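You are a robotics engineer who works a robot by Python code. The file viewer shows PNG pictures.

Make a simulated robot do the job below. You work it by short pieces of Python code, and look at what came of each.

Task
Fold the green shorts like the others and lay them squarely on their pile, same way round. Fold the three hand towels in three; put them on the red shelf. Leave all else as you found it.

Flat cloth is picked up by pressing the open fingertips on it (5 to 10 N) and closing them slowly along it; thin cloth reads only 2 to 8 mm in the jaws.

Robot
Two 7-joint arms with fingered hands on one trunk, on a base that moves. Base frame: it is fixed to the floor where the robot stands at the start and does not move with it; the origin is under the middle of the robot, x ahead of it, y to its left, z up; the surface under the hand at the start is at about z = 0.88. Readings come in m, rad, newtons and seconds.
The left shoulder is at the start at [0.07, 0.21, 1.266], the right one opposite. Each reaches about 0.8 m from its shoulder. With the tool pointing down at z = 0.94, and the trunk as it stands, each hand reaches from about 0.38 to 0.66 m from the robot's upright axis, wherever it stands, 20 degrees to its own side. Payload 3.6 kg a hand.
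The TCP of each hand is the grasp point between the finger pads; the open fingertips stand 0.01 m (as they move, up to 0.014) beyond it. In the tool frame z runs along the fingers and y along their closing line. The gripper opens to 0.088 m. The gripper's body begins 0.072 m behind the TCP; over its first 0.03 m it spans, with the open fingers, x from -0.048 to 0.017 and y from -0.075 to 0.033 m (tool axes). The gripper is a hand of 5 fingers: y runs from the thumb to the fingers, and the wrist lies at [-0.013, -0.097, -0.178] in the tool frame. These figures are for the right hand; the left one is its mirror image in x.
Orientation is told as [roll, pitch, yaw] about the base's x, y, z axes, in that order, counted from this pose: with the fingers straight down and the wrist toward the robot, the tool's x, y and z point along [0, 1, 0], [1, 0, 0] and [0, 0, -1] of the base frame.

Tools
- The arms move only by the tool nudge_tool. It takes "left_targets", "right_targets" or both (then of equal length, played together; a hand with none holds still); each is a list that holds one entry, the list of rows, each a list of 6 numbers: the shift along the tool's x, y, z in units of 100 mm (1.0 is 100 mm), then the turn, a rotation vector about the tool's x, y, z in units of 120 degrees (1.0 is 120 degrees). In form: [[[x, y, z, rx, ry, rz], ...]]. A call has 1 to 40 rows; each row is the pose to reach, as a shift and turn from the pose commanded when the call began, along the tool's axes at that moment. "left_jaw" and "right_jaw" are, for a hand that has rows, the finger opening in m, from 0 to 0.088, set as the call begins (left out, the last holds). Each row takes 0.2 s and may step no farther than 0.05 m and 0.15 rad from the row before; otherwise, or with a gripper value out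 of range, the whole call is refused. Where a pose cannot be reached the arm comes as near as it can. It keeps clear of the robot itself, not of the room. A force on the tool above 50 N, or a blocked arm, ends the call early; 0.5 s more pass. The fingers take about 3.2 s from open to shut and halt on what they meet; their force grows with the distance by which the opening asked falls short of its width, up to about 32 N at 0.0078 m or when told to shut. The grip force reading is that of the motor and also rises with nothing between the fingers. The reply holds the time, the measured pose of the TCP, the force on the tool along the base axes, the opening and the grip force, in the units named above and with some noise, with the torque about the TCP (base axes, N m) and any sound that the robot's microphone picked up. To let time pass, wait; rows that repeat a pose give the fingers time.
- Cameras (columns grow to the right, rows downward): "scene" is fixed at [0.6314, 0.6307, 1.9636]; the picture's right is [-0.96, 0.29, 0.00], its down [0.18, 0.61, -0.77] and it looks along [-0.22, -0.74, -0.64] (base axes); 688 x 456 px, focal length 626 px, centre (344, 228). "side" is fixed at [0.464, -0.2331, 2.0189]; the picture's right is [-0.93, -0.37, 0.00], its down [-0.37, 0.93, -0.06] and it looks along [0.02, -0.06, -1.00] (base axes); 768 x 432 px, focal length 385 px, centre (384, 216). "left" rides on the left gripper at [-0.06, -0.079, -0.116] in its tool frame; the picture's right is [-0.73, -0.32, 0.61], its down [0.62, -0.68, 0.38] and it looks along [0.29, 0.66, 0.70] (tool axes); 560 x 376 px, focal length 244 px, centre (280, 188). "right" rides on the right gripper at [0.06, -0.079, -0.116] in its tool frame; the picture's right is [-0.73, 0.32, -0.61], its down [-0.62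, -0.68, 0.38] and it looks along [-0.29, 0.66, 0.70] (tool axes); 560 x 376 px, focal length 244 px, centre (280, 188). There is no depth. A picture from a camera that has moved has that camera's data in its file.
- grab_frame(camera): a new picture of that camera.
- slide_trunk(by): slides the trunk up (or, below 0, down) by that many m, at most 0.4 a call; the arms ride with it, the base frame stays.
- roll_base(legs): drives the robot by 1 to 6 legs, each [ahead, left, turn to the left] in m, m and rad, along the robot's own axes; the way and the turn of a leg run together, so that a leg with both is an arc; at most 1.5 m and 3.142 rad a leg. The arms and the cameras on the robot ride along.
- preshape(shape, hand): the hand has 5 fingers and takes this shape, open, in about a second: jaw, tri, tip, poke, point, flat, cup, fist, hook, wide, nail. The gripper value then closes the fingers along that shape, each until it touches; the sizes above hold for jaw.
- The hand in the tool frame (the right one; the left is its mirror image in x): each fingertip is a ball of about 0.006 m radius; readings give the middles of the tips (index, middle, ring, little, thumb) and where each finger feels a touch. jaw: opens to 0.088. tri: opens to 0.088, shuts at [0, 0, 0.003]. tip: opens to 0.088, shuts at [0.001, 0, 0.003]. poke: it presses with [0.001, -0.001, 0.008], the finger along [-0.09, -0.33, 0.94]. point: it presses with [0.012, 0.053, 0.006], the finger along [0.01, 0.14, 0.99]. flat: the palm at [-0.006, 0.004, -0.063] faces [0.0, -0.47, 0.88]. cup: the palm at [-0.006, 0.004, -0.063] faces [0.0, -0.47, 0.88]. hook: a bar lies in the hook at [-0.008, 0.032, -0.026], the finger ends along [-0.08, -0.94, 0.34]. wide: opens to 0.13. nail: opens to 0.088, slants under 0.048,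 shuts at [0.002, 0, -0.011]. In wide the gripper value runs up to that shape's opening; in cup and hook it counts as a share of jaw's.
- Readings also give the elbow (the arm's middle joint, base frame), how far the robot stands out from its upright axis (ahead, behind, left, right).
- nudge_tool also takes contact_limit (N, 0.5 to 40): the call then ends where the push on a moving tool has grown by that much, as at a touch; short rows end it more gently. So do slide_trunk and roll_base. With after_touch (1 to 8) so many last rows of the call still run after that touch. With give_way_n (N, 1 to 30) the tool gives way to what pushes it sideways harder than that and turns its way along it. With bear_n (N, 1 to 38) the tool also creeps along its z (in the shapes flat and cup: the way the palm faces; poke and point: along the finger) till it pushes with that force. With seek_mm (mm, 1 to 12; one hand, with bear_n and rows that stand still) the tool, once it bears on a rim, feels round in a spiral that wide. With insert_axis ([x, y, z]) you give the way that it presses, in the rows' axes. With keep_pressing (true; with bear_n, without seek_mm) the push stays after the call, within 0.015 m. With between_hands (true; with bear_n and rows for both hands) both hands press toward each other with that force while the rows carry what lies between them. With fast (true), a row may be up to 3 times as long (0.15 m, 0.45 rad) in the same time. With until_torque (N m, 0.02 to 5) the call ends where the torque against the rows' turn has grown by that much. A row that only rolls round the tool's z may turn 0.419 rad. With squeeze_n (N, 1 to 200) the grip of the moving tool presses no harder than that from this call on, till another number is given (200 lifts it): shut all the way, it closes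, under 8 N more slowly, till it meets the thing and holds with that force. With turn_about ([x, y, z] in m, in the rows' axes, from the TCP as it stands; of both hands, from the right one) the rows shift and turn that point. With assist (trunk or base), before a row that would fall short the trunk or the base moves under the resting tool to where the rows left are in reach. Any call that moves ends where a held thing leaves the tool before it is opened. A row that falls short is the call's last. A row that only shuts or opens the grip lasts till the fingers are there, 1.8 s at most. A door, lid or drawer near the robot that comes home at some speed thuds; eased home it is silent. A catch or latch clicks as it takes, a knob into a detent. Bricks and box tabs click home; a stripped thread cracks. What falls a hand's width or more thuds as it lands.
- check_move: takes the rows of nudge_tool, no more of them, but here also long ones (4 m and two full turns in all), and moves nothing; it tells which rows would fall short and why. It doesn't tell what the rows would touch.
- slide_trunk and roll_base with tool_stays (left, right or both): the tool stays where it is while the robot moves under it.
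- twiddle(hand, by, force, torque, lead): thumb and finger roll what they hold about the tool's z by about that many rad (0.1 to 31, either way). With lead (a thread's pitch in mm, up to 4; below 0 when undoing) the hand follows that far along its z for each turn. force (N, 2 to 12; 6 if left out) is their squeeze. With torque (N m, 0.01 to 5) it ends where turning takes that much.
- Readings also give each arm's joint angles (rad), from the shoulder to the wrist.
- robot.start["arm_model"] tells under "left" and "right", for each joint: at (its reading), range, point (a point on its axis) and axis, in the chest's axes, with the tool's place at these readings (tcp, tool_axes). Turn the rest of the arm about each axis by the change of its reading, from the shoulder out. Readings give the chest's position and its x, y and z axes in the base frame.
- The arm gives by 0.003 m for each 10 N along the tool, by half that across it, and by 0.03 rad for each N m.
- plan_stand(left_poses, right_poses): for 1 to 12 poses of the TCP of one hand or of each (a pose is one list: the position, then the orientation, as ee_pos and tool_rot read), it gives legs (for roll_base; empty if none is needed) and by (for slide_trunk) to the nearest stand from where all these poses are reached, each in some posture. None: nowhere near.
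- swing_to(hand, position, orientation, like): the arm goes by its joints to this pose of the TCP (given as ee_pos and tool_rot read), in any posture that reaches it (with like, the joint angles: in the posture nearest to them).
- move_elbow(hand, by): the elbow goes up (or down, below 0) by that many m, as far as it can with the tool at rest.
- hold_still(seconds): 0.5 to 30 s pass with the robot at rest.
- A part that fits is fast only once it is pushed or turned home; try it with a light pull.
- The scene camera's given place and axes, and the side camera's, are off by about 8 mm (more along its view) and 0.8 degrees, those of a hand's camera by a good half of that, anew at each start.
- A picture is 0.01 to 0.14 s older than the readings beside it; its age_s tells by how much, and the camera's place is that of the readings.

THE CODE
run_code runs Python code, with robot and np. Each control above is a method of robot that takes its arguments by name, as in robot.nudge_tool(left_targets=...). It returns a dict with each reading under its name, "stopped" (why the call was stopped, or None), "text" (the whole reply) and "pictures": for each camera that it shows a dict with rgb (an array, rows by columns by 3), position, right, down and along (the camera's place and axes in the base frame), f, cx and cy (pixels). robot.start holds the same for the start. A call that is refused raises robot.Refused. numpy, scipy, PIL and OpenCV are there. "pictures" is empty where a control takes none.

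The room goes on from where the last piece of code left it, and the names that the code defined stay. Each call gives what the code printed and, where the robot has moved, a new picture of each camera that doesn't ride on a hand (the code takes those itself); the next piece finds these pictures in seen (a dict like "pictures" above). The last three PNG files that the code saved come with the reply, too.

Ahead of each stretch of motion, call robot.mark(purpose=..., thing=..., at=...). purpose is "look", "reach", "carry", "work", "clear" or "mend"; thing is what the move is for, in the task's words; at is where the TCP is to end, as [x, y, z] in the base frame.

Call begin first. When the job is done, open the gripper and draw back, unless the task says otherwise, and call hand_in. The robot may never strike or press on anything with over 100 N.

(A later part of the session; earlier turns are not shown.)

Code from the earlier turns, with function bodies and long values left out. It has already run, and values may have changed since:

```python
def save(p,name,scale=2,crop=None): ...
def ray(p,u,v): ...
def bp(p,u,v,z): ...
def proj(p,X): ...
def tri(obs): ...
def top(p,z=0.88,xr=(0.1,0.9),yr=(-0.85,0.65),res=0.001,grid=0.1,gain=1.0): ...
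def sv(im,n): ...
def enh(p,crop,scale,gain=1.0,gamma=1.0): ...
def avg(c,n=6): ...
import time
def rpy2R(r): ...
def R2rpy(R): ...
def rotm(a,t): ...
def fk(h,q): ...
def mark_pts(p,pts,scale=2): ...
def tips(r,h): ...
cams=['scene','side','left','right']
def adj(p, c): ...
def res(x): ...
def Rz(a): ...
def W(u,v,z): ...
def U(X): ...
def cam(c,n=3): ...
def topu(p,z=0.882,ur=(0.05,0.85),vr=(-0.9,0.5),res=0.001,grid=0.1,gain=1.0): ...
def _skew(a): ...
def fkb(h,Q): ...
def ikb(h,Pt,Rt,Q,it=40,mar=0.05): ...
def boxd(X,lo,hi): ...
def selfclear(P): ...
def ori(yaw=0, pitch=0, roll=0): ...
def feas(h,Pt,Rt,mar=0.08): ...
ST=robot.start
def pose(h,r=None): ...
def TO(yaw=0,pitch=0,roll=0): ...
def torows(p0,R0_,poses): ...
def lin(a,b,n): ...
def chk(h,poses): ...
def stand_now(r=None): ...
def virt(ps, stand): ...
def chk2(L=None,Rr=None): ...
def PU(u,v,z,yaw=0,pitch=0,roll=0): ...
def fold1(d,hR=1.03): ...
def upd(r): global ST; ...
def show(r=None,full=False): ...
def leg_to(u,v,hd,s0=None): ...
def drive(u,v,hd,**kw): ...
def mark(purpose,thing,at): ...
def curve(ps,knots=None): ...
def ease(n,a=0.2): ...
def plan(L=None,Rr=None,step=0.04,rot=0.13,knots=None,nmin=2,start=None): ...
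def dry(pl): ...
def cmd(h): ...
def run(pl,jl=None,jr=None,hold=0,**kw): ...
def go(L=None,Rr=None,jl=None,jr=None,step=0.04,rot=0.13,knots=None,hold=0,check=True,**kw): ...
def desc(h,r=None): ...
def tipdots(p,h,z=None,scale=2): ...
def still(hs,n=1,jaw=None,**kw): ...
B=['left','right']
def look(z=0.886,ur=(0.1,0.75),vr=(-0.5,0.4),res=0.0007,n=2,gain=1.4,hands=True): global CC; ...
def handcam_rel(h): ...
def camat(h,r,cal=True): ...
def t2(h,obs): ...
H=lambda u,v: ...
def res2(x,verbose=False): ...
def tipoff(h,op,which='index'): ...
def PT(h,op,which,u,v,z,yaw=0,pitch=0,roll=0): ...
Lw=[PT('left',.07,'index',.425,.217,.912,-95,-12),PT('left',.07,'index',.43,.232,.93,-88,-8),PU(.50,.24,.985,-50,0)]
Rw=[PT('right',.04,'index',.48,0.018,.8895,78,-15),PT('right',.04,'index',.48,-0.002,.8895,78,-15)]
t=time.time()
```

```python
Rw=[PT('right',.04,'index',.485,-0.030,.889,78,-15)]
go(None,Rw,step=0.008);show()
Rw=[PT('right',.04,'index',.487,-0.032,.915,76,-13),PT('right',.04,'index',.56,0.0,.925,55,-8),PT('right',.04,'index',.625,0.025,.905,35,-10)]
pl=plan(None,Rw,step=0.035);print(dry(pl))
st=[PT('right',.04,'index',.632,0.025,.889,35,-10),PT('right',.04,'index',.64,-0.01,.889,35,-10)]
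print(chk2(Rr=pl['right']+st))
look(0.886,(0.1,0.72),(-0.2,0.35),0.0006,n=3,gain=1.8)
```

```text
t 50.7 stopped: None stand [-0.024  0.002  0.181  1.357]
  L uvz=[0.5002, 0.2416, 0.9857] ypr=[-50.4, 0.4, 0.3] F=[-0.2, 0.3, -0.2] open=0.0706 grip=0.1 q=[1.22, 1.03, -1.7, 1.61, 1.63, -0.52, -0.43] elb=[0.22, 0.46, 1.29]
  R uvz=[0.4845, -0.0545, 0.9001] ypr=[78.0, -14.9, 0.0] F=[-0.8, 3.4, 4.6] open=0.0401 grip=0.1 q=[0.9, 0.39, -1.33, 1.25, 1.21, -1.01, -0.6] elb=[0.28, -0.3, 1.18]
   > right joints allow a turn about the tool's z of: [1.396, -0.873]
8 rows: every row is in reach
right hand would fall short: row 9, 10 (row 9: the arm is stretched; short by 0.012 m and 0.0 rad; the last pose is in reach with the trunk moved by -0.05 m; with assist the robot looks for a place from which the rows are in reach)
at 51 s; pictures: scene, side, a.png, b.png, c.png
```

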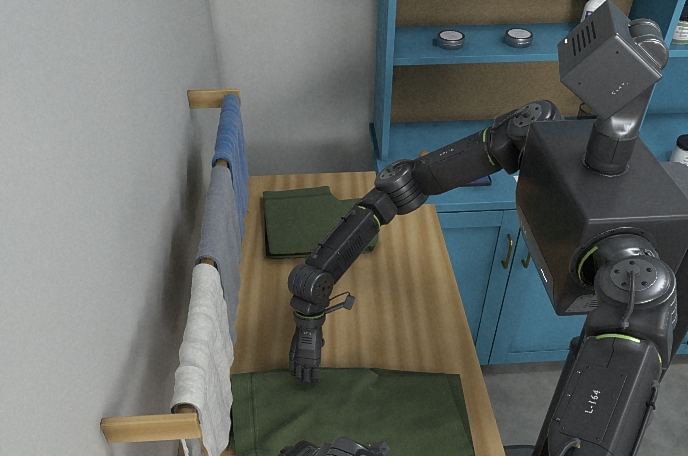

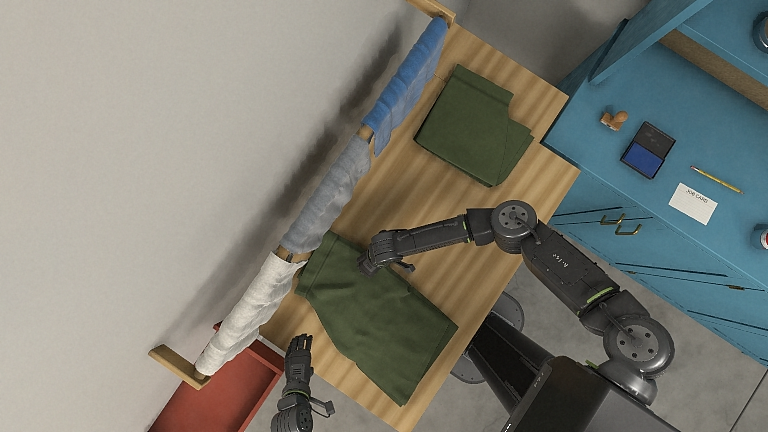

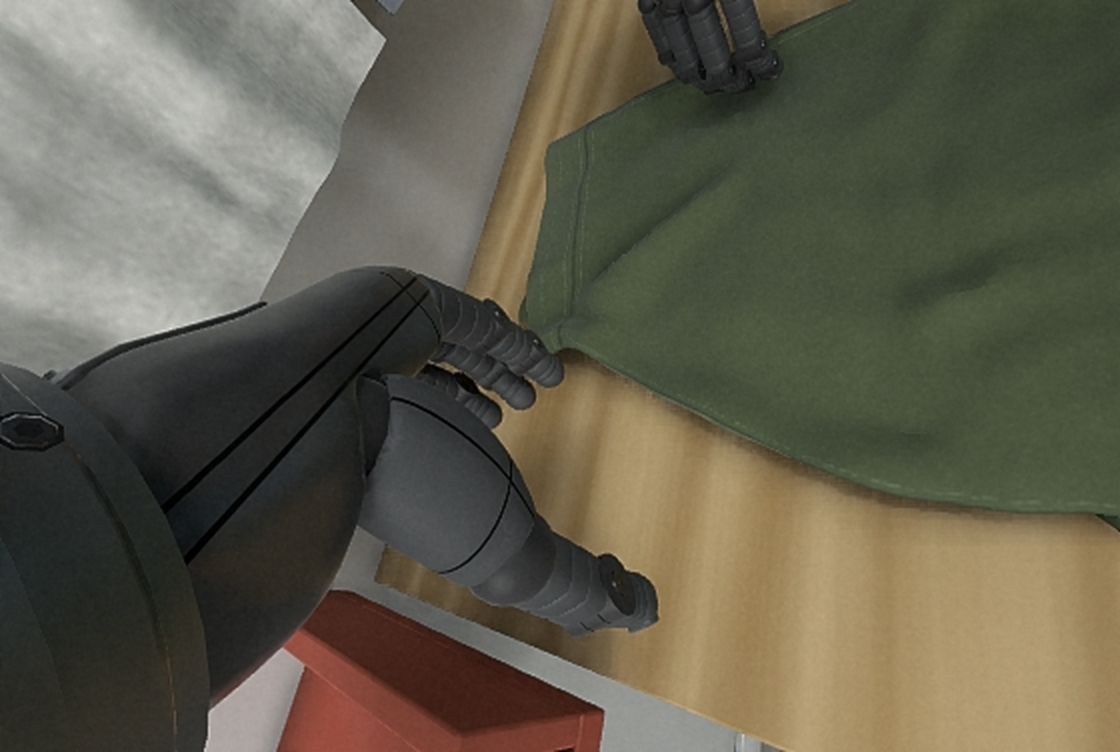

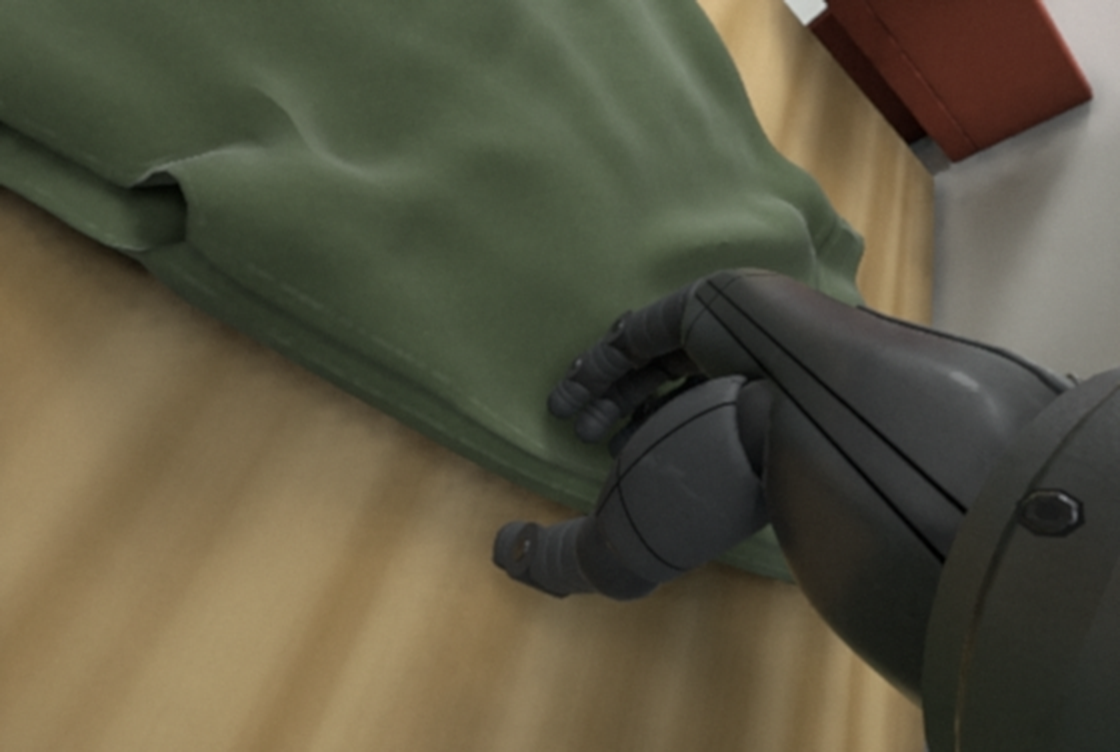

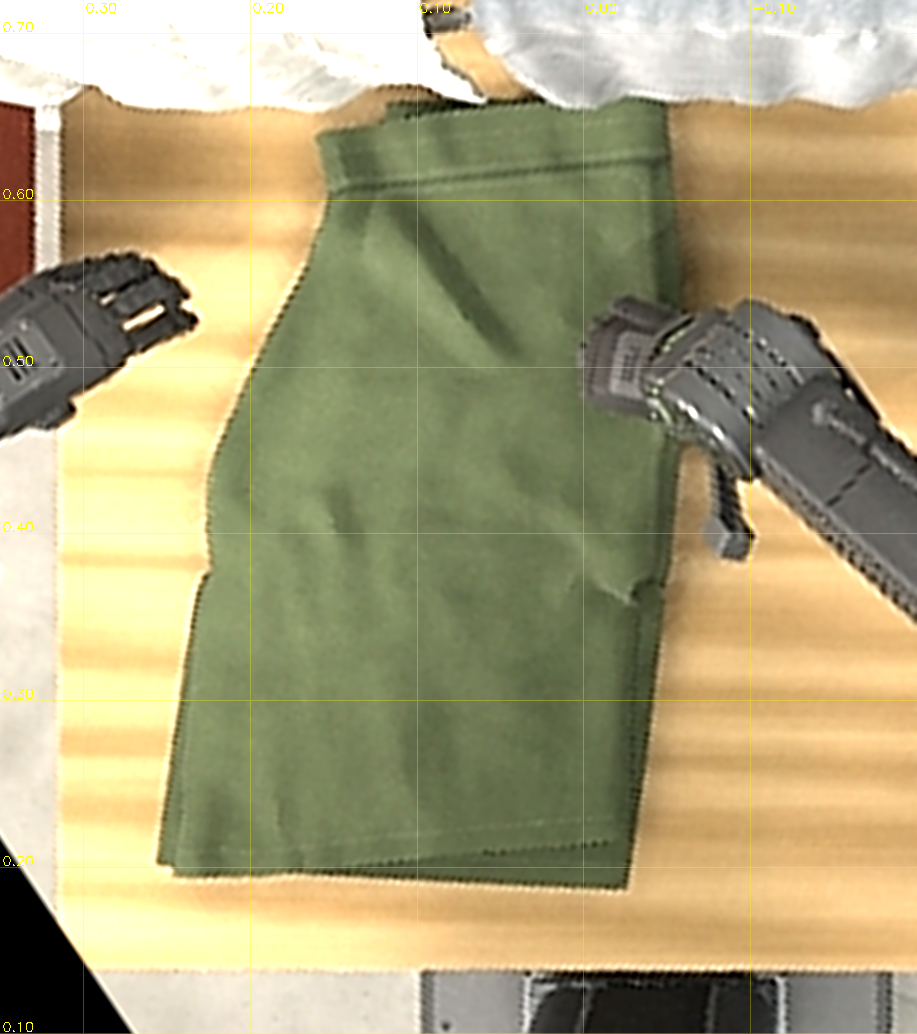

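```python
mark('mend','green shorts',(.62,.0,.90))
go(None,[PT('right',.04,'index',.487,-0.031,.912,76,-13),PT('right',.04,'index',.53,-0.01,.98,55,-8)],step=0.035)
upd(robot.slide_trunk(by=-0.05));drive(-0.008,0.025,0);show()
Rw=[PT('right',.04,'index',.61,0.005,.915,35,-10),PT('right',.04,'index',.637,0.005,.897,32,-12)]
pl=plan(None,Rw,step=0.03);print(dry(pl))
st=[PT('right',.04,'index',.637,0.005,.889,32,-12),PT('right',.04,'index',.645,-0.035,.889,32,-12)]
print(chk2(Rr=pl['right']+st))
look(0.886,(0.1,0.72),(-0.2,0.35),0.0006,n=3,gain=1.8)
```

```text
t 55.0 stopped: None stand [-0.007  0.026  0.181  1.309]
  L uvz=[0.5169, 0.2614, 0.9359] ypr=[-50.6, 0.3, 0.4] F=[0.8, 0.1, -0.3] open=0.0706 grip=0.1 q=[1.22, 1.02, -1.72, 1.61, 1.63, -0.52, -0.43] elb=[0.23, 0.48, 1.24]
  R uvz=[0.5361, -0.0146, 0.9355] ypr=[55.2, -7.9, -0.2] F=[-0.3, 0.6, -0.2] open=0.0395 grip=0.0 q=[0.96, 0.44, -1.23, 1.44, 1.05, -1.03, -0.06] elb=[0.3, -0.29, 1.15]
5 rows: every row is in reach
every row is in reach
at 55 s; pictures: scene, side, a.png, b.png, c.png
```

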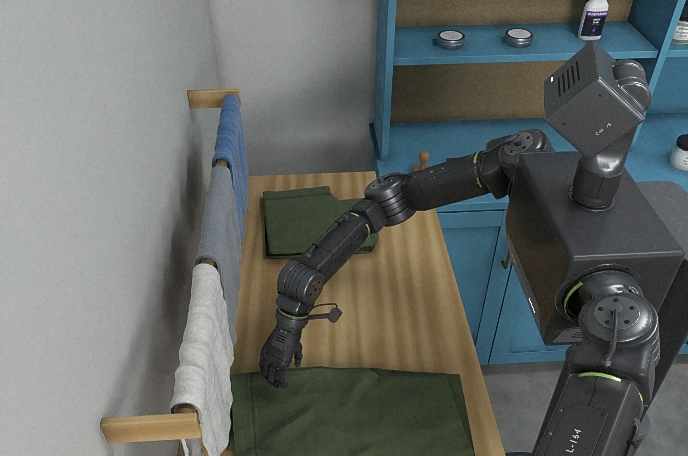

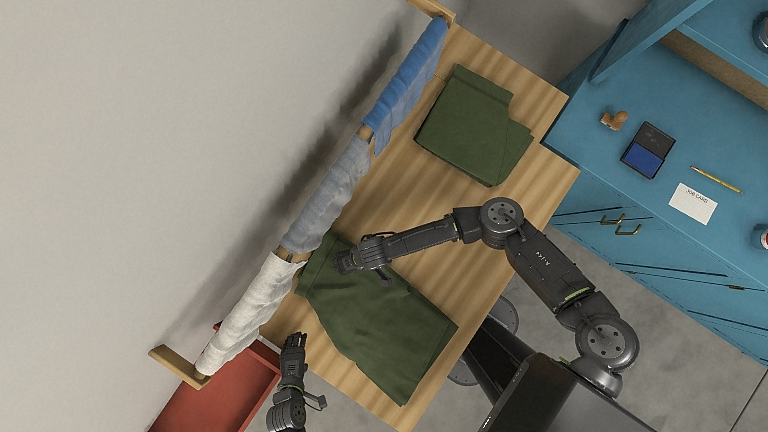

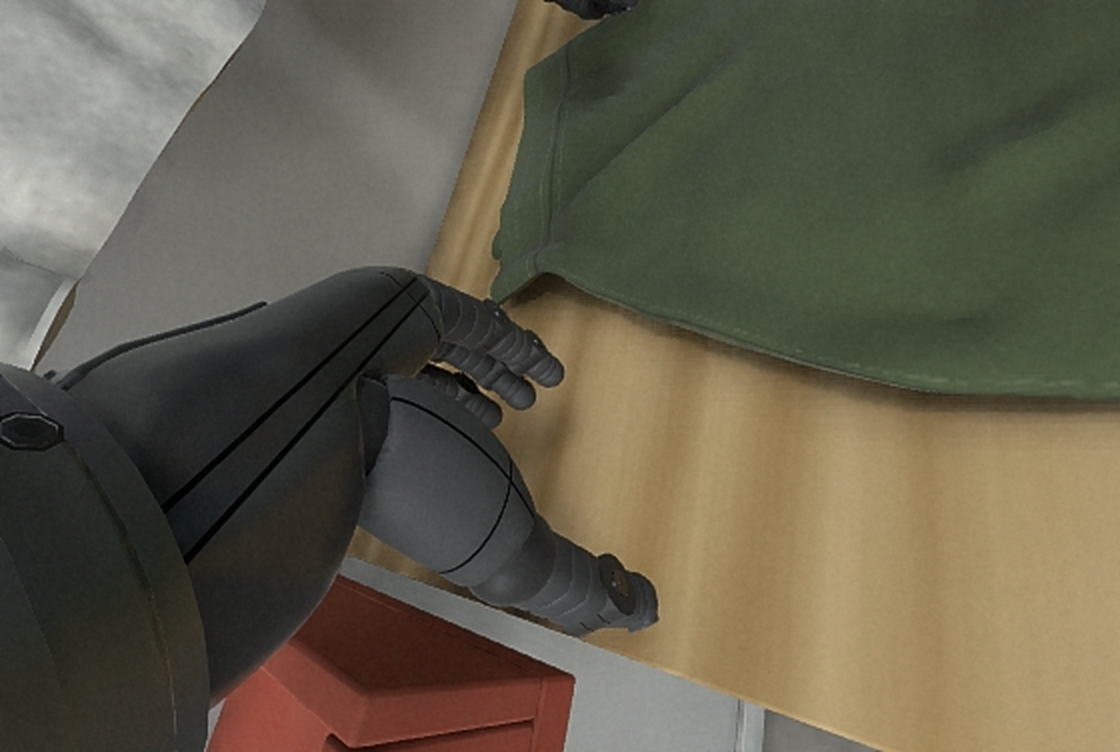

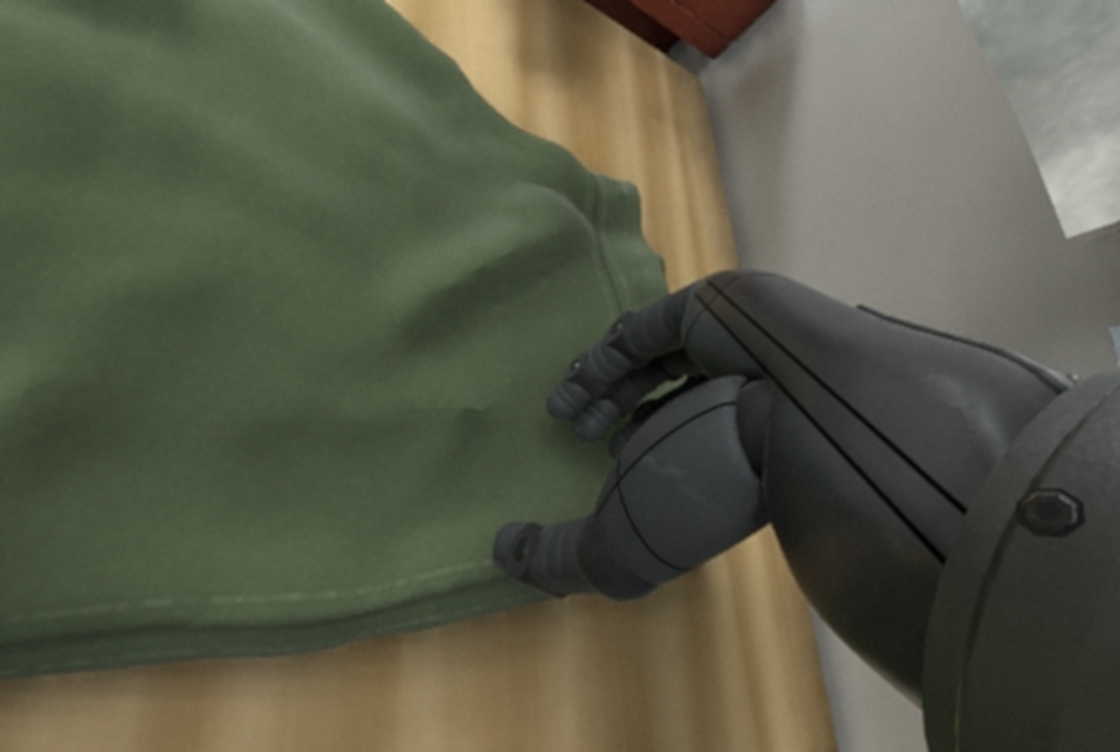

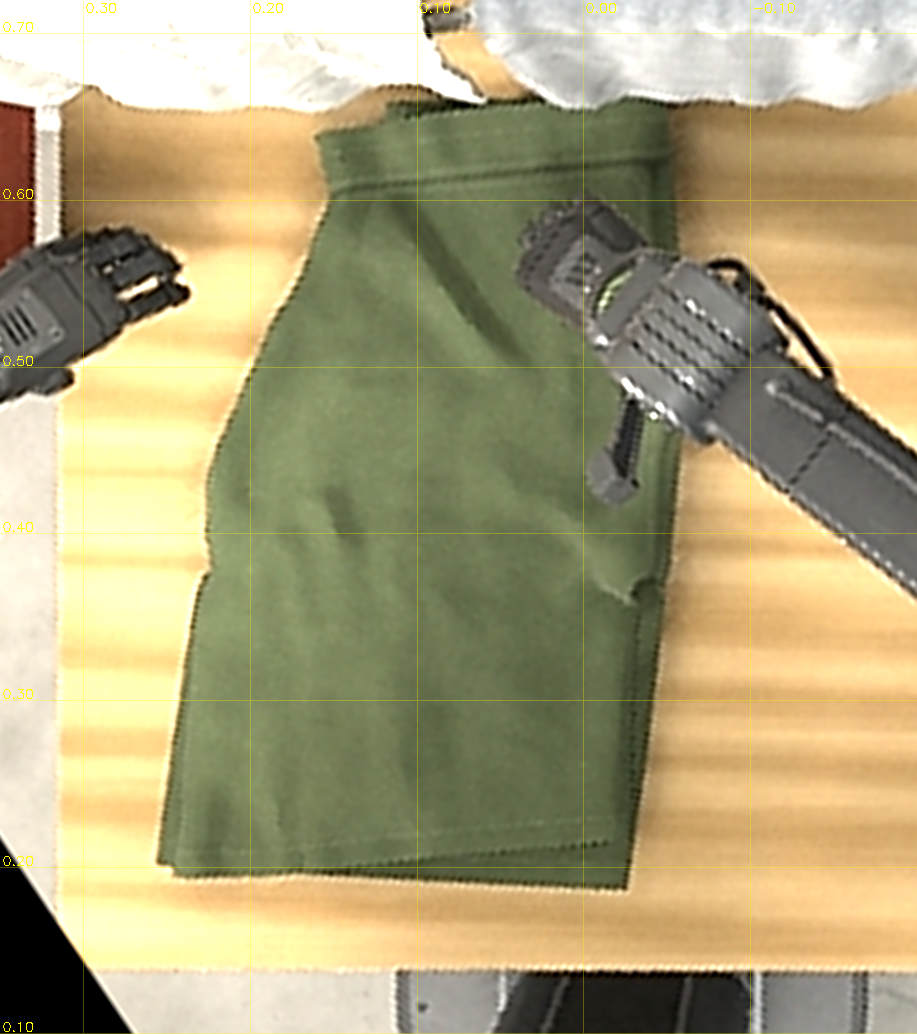

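```python
Rw=[PT('right',.04,'index',.61,0.012,.915,35,-10),PT('right',.04,'index',.630,0.015,.899,32,-12),PT('right',.04,'index',.631,0.015,.892,32,-12)]
Lw=[PU(.55,.24,.94,-40,0),PU(.575,.215,.945,-32,0),PU(.58,.21,.945,-30,0)]
go(Lw,Rw,jl=0.04,step=0.025,knots=[0,.55,.88,1],hold=2);show();print(U(tips(ST,'right')).round(4))
```

```text
t 58.3 stopped: None stand [-0.007  0.026  0.181  1.309]
  L uvz=[0.58, 0.2093, 0.9449] ypr=[-30.1, -0.1, -0.3] F=[0.1, 0.3, 0.4] open=0.0393 grip=0.0 q=[1.25, 0.8, -1.7, 1.51, 1.11, -0.59, 0.4] elb=[0.28, 0.43, 1.23]
  R uvz=[0.6133, -0.0017, 0.9014] ypr=[31.9, -12.0, -0.2] F=[-1.2, -0.6, 2.8] open=0.0393 grip=0.0 q=[1.02, 0.14, -1.21, 0.88, 0.92, -0.98, 0.14] elb=[0.33, -0.2, 1.16]
   > left_mean force: [0.12, 0.13, 0.11]
   > right_mean force: [-0.99, -0.2, 2.11]
   > left joints allow a turn about the tool's z of: [0.0, -2.269]
   > right joints allow a turn about the tool's z of: [1.047, -0.349]
[[ 0.6303  0.0147  0.8927]
 [ 0.6384  0.0038  0.8939]
 [ 0.6475 -0.0075  0.8964]
 [ 0.6575 -0.0171  0.9049]
 [ 0.5918 -0.0155  0.9044]]
at 58 s; pictures: scene, side
```

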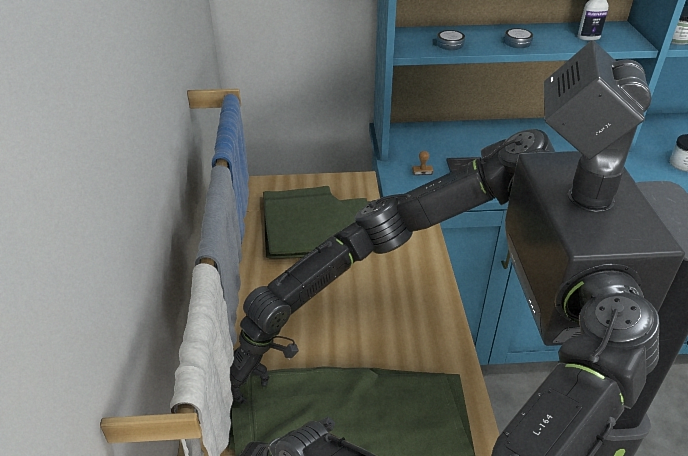

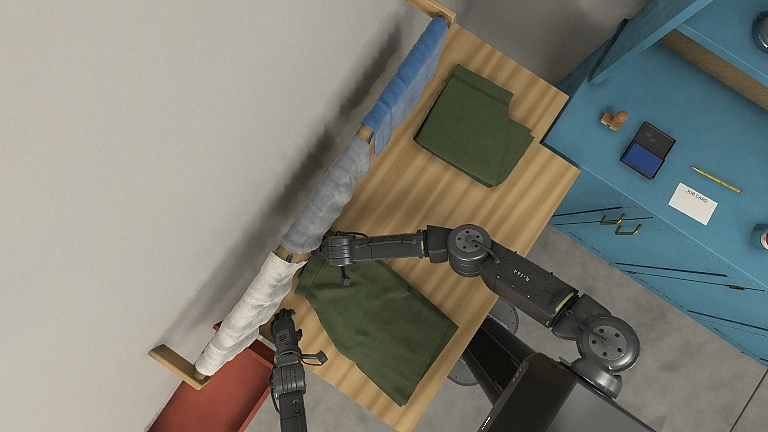

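```python
def rel(h,du=0,dv=0,dz=0):
    p,R=pose(h);return (p+W(du,dv,dz),R)
run({'right':[rel('right',0,0,.0009),rel('right',0.001,-.007,.001),rel('right',0.003,-.014,.001),rel('right',0.004,-.021,.001)]});show()
look(0.886,(0.1,0.72),(-0.2,0.35),0.0006,n=3,gain=1.8)
```

```text
t 59.8 stopped: None stand [-0.007  0.026  0.181  1.309]
  L uvz=[0.5804, 0.2098, 0.9449] ypr=[-30.1, -0.1, -0.3] F=[0.1, 0.4, 0.0] open=0.0393 grip=0.1 q=[1.25, 0.8, -1.7, 1.51, 1.11, -0.59, 0.4] elb=[0.28, 0.43, 1.23]
  R uvz=[0.6176, -0.022, 0.9019] ypr=[32.0, -12.0, -0.2] F=[-0.9, 1.6, 1.4] open=0.0407 grip=0.1 q=[1.02, 0.18, -1.19, 0.89, 0.94, -0.98, 0.1] elb=[0.33, -0.22, 1.16]
   > right joints allow a turn about the tool's z of: [1.222, -0.349]
at 60 s; pictures: scene, side, a.png, b.png, c.png
```

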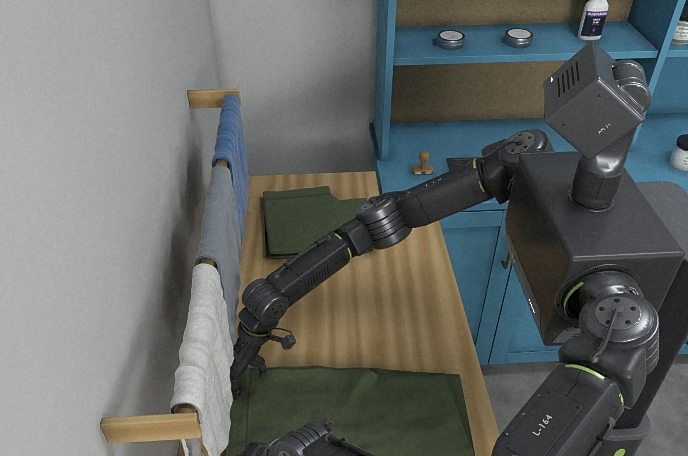

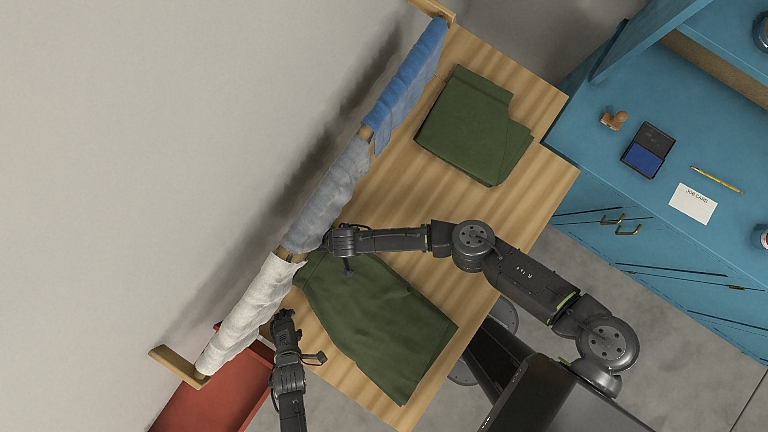

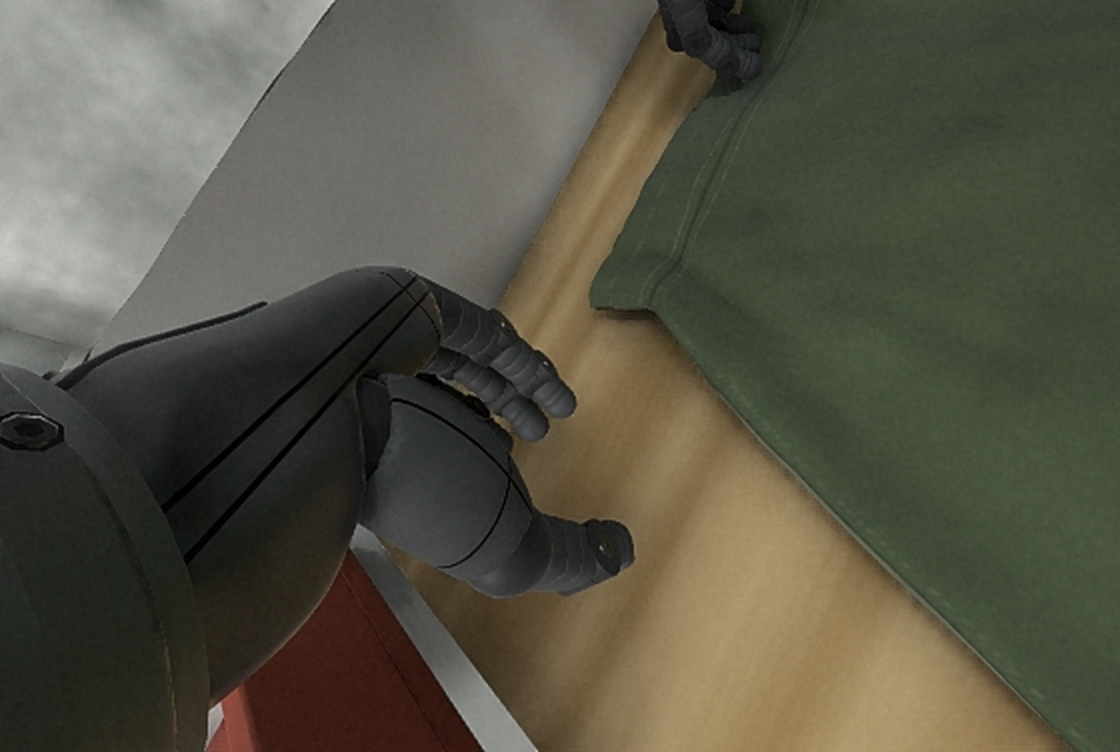

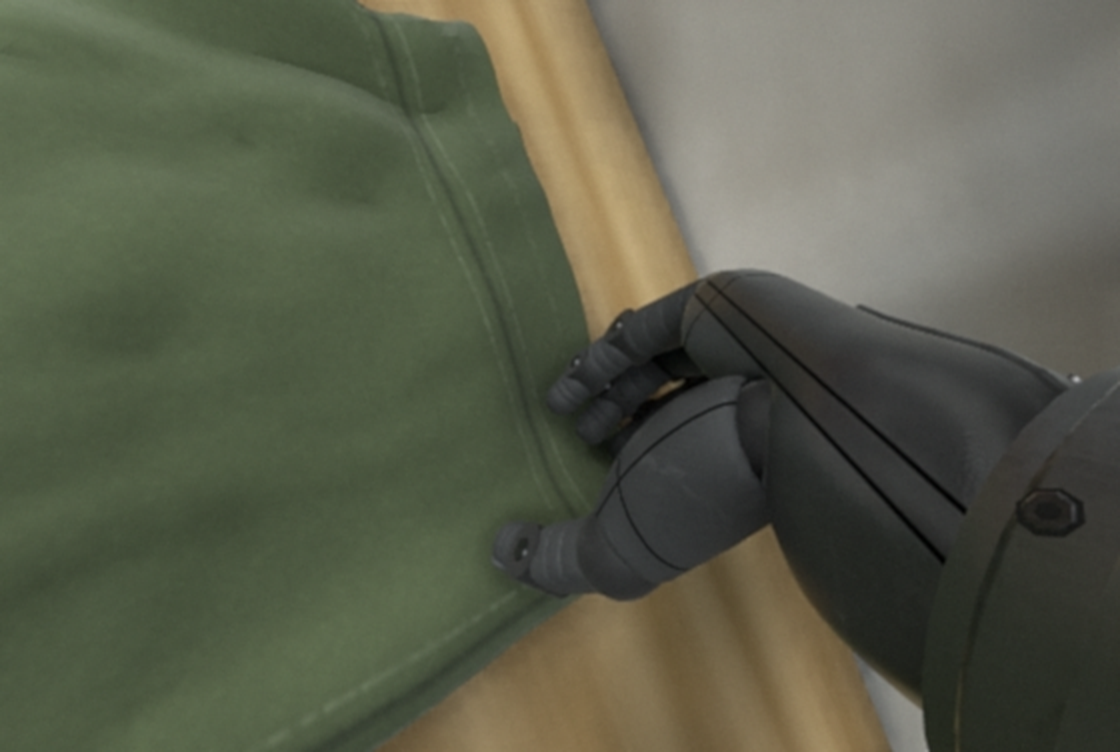

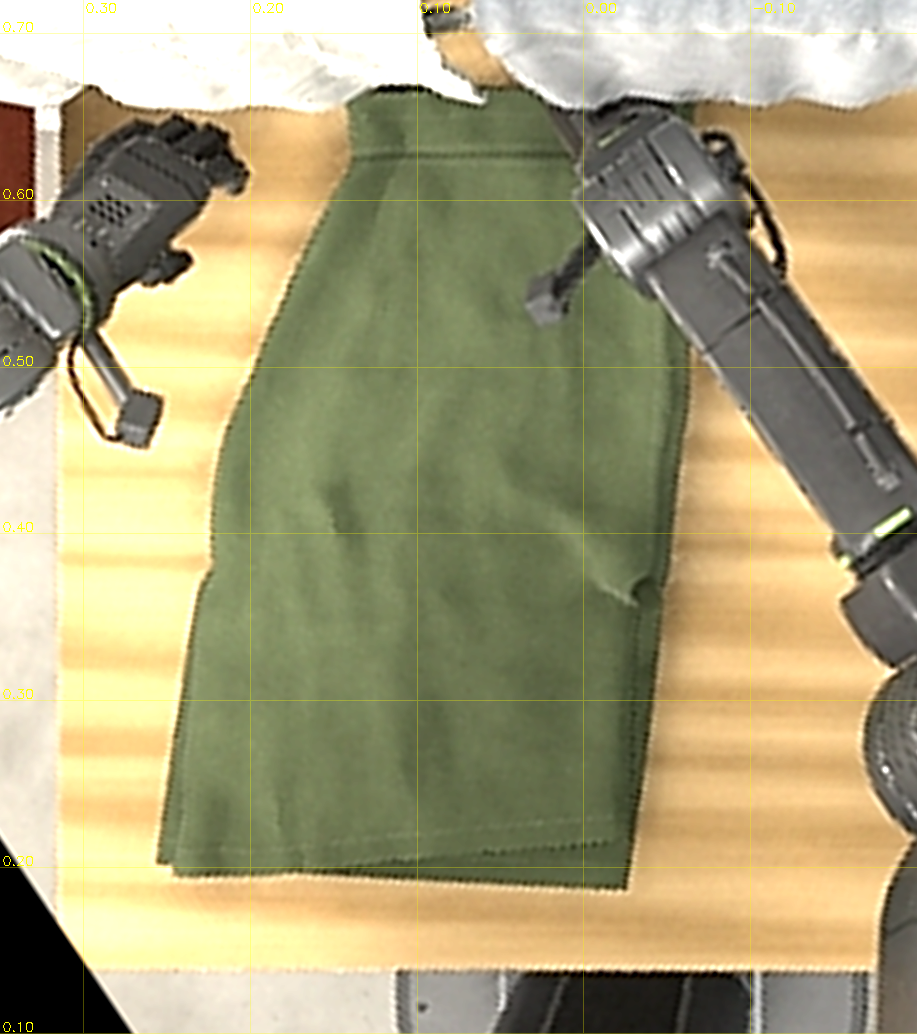

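```python
CC={c:cam(c,6) for c in cams}
for uv in [(478,25),(520,125),(585,320)]: print(U(bp(CC['right'],uv[0]/2,uv[1]/2,0.886)).round(3))
sv(enh(CC['right'],(170,0,320,190),6,1.8),'a.png');sv(enh(CC['left'],(280,40,400,190),7,2.2),'b.png')
sv(np.hstack([topu(CC[c],0.886,(0.55,0.72),(-0.1,0.2),res=0.0005,grid=0.05,gain=2) for c in ['side','left','right']]),'c.png')
```

```text
[0.672 0.148 0.886]
[0.673 0.104 0.886]
[0.666 0.02  0.886]
at 60 s; pictures: a.png, b.png, c.png
```

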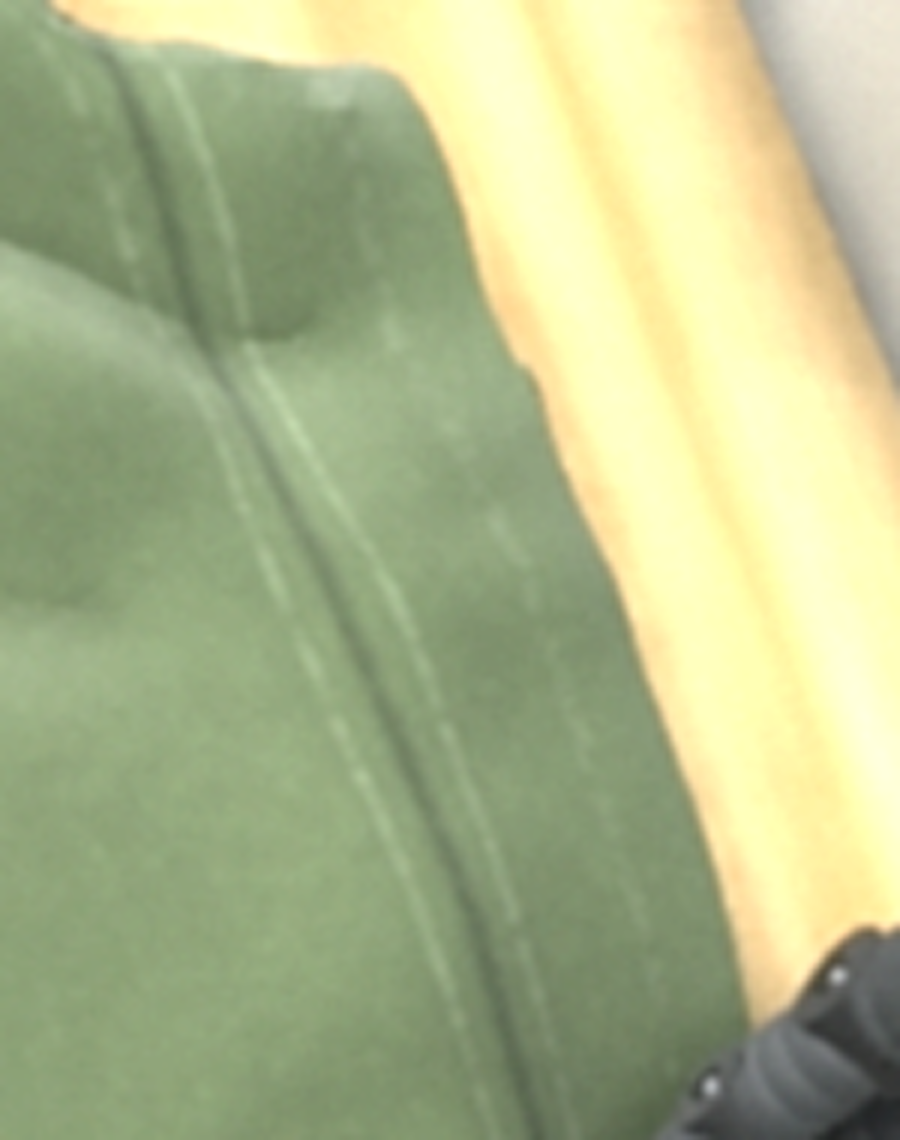

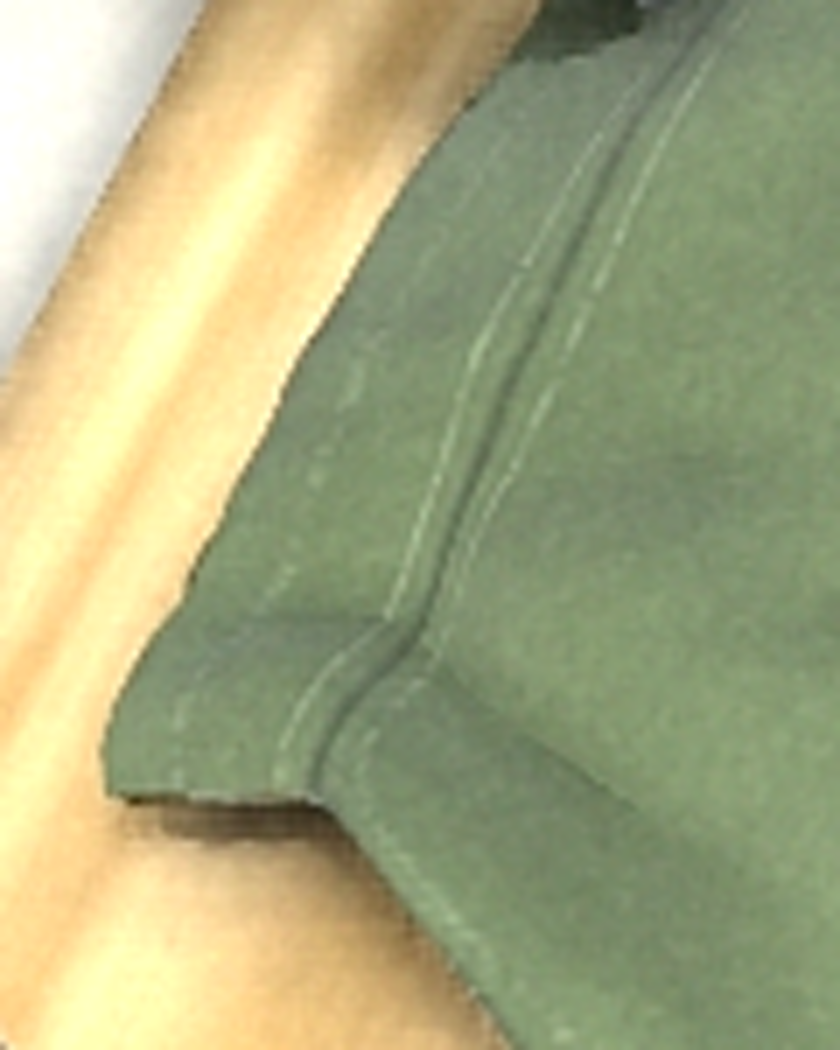

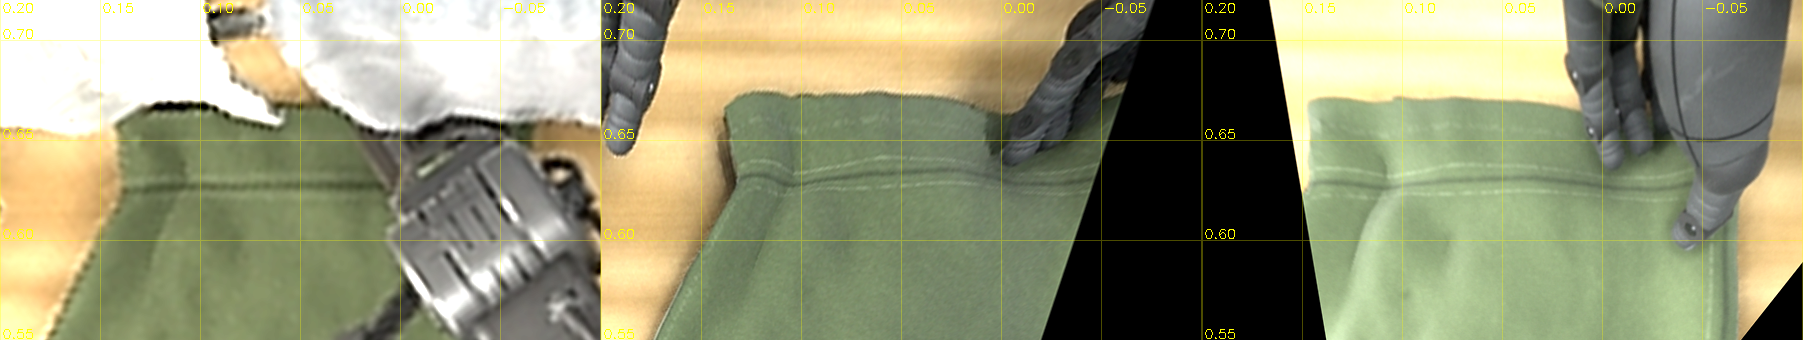

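```python
mark('reach','green shorts',(.637,.078,.894))
Lw=[PU(.61,.14,.935,-27,0),PU(.637,.079,.915,-26,0),PU(.637,.078,.903,-26,0)]
Rw=[PU(.622,-.026,.915,30,-8),PU(.637,-.036,.913,26,0),PU(.637,-.036,.903,26,0)]
pl=plan(Lw,Rw,step=0.03,knots=[0,.45,.85,1]);print(dry(pl))
up={'left':pl['left']+[PU(.637,.078,.885,-26),PU(.55,.078,.96,-26),PU(.47,.082,1.02,-26)],'right':pl['right']+[PU(.637,-.036,.885,26),PU(.55,-.036,.96,26),PU(.47,-.032,1.02,26)]}
d=dry(up);print(d)
if 'every' in d:
    run(pl);still(B,6,bear_n=7);show();look(0.886,(0.1,0.72),(-0.2,0.35),0.0006,n=2,gain=1.8)
```

```text
9 rows: every row is in reach
12 rows: every row is in reach
t 64.8 stopped: None stand [-0.007  0.026  0.181  1.309]
  L uvz=[0.6372, 0.0778, 0.8938] ypr=[-26.2, 0.2, 0.1] F=[0.8, 0.7, 6.2] open=0.04 grip=0.2 q=[1.16, 0.3, -1.66, 0.99, 1.0, -0.59, 0.52] elb=[0.34, 0.3, 1.19]
  R uvz=[0.6361, -0.0358, 0.895] ypr=[26.2, -0.3, 0.0] F=[0.8, -0.2, 7.2] open=0.0392 grip=0.0 q=[0.93, 0.27, -1.15, 1.0, 0.78, -0.78, 0.27] elb=[0.31, -0.24, 1.14]
   > left_mean force: [0.51, 0.29, 2.98]
   > right_mean force: [0.05, -0.18, 3.61]
   > left joints allow a turn about the tool's z of: [0.0, -1.222]
   > right joints allow a turn about the tool's z of: [1.396, -0.698]
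at 65 s; pictures: scene, side, a.png, b.png, c.png
```

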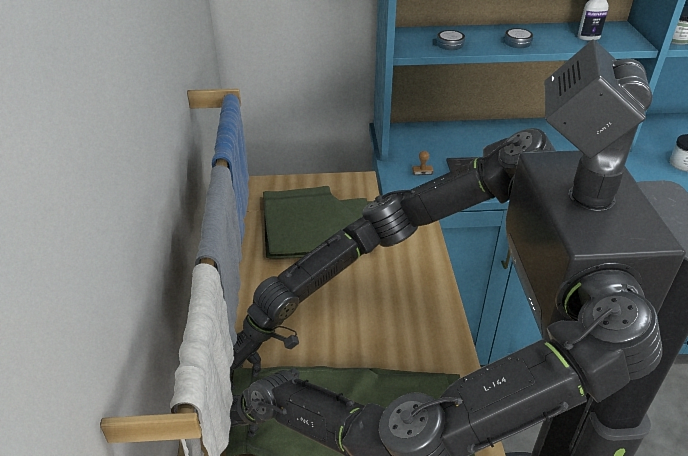

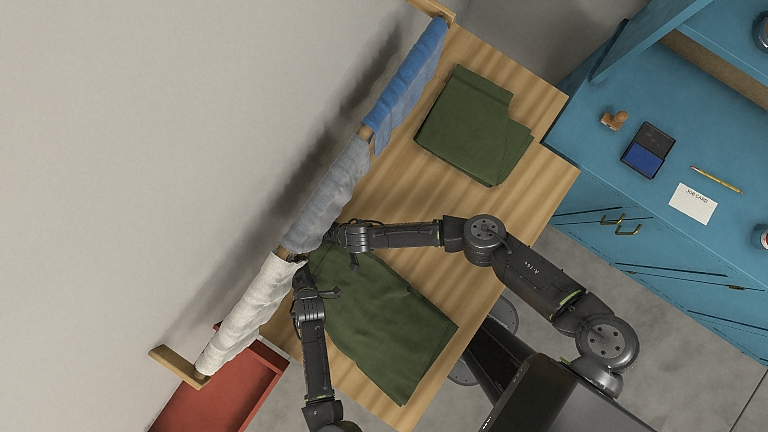

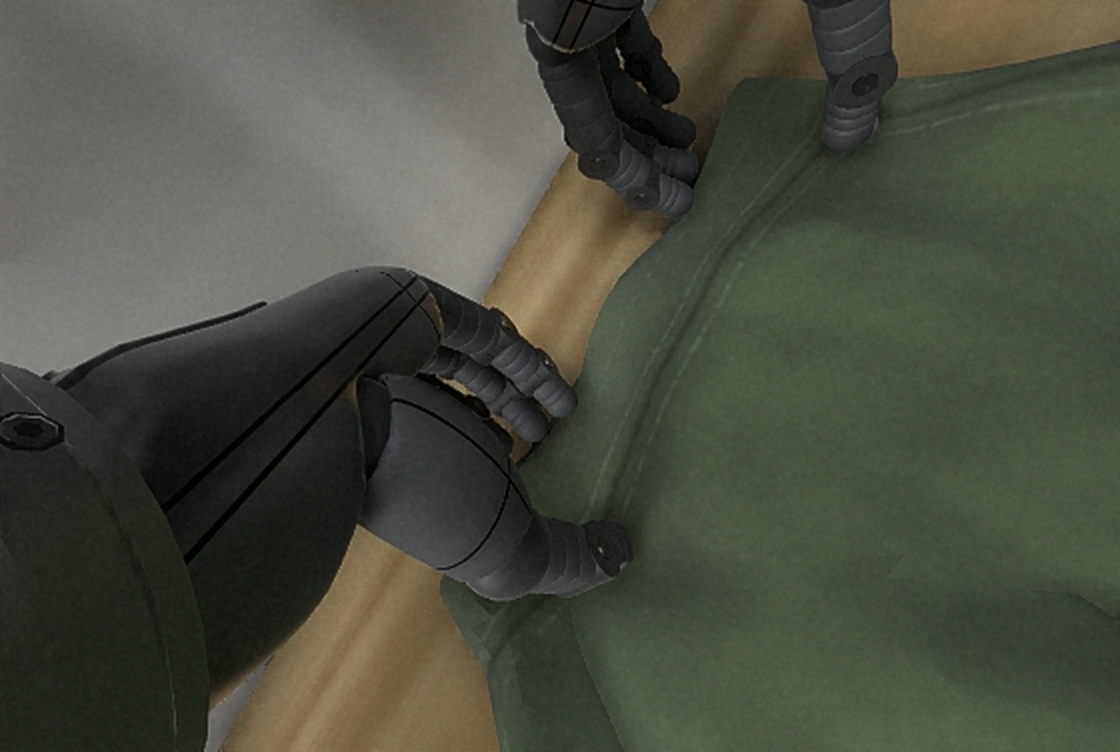

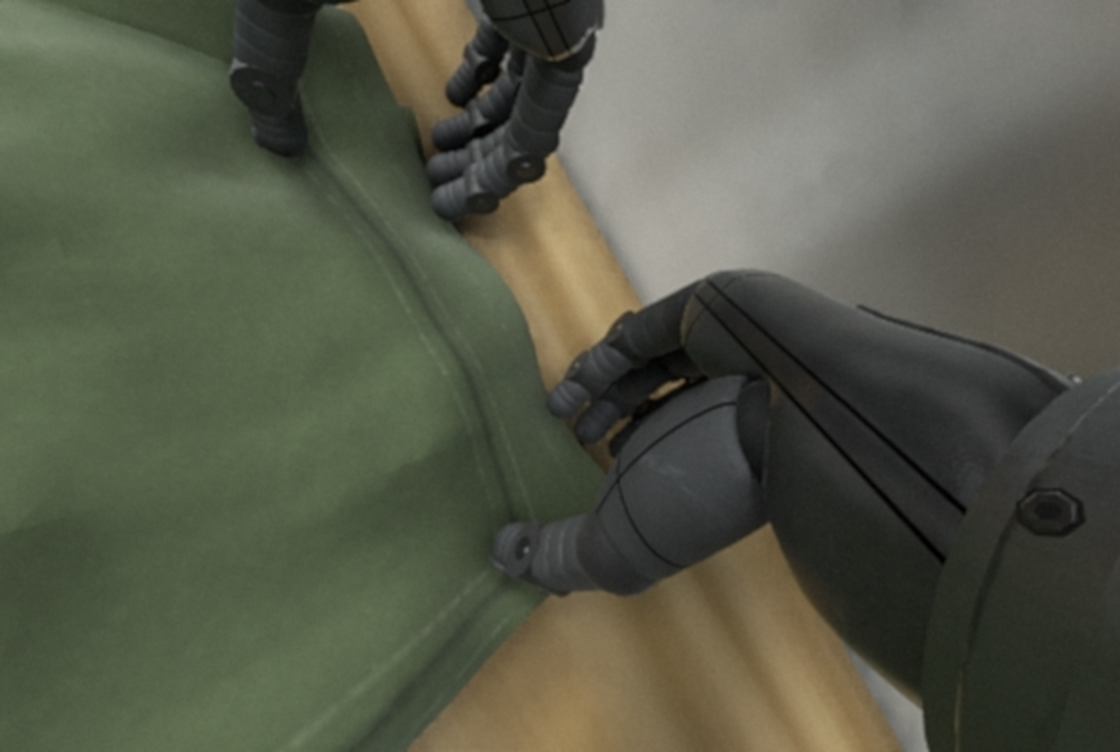

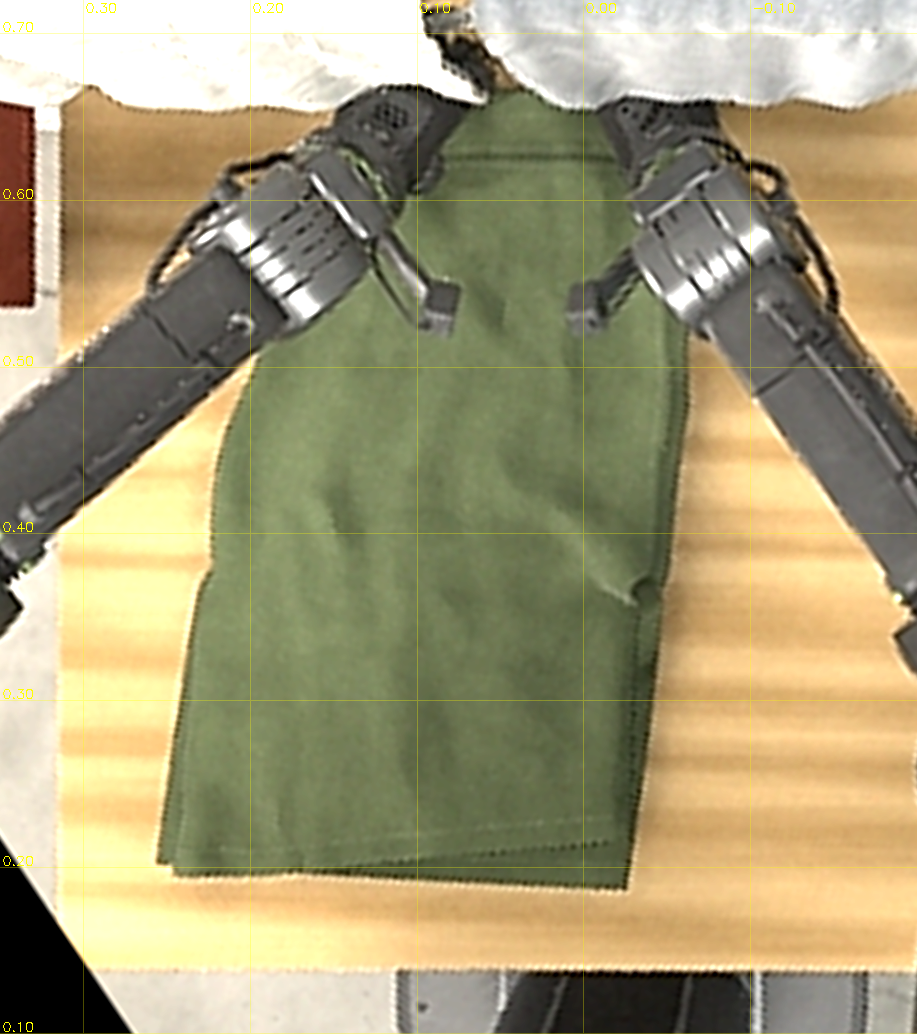

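```python
t=time.time();still(B,4,jaw=0.0,bear_n=7);show();print(time.time()-t);look(0.886,(0.1,0.72),(-0.2,0.35),0.0006,n=2,gain=1.8)
```

```text
t 68.3 stopped: None stand [-0.007  0.026  0.181  1.309]
  L uvz=[0.637, 0.077, 0.8942] ypr=[-25.8, 0.3, 0.0] F=[0.5, -1.1, 9.0] open=0.0 grip=32.5 q=[1.16, 0.3, -1.65, 0.99, 1.0, -0.59, 0.53] elb=[0.34, 0.3, 1.19]
  R uvz=[0.6357, -0.0359, 0.8945] ypr=[26.2, -0.0, 0.0] F=[-0.5, 0.2, 7.4] open=0.0 grip=31.9 q=[0.93, 0.27, -1.15, 1.0, 0.77, -0.78, 0.27] elb=[0.31, -0.24, 1.14]
   > left_mean force: [0.3, -0.5, 7.21]
   > right_mean force: [-0.41, 0.17, 6.82]
   > left joints allow a turn about the tool's z of: [0.0, -1.222]
   > right joints allow a turn about the tool's z of: [1.222, -0.698]
78.37057518959045
at 68 s; pictures: scene, side, a.png, b.png, c.png
```

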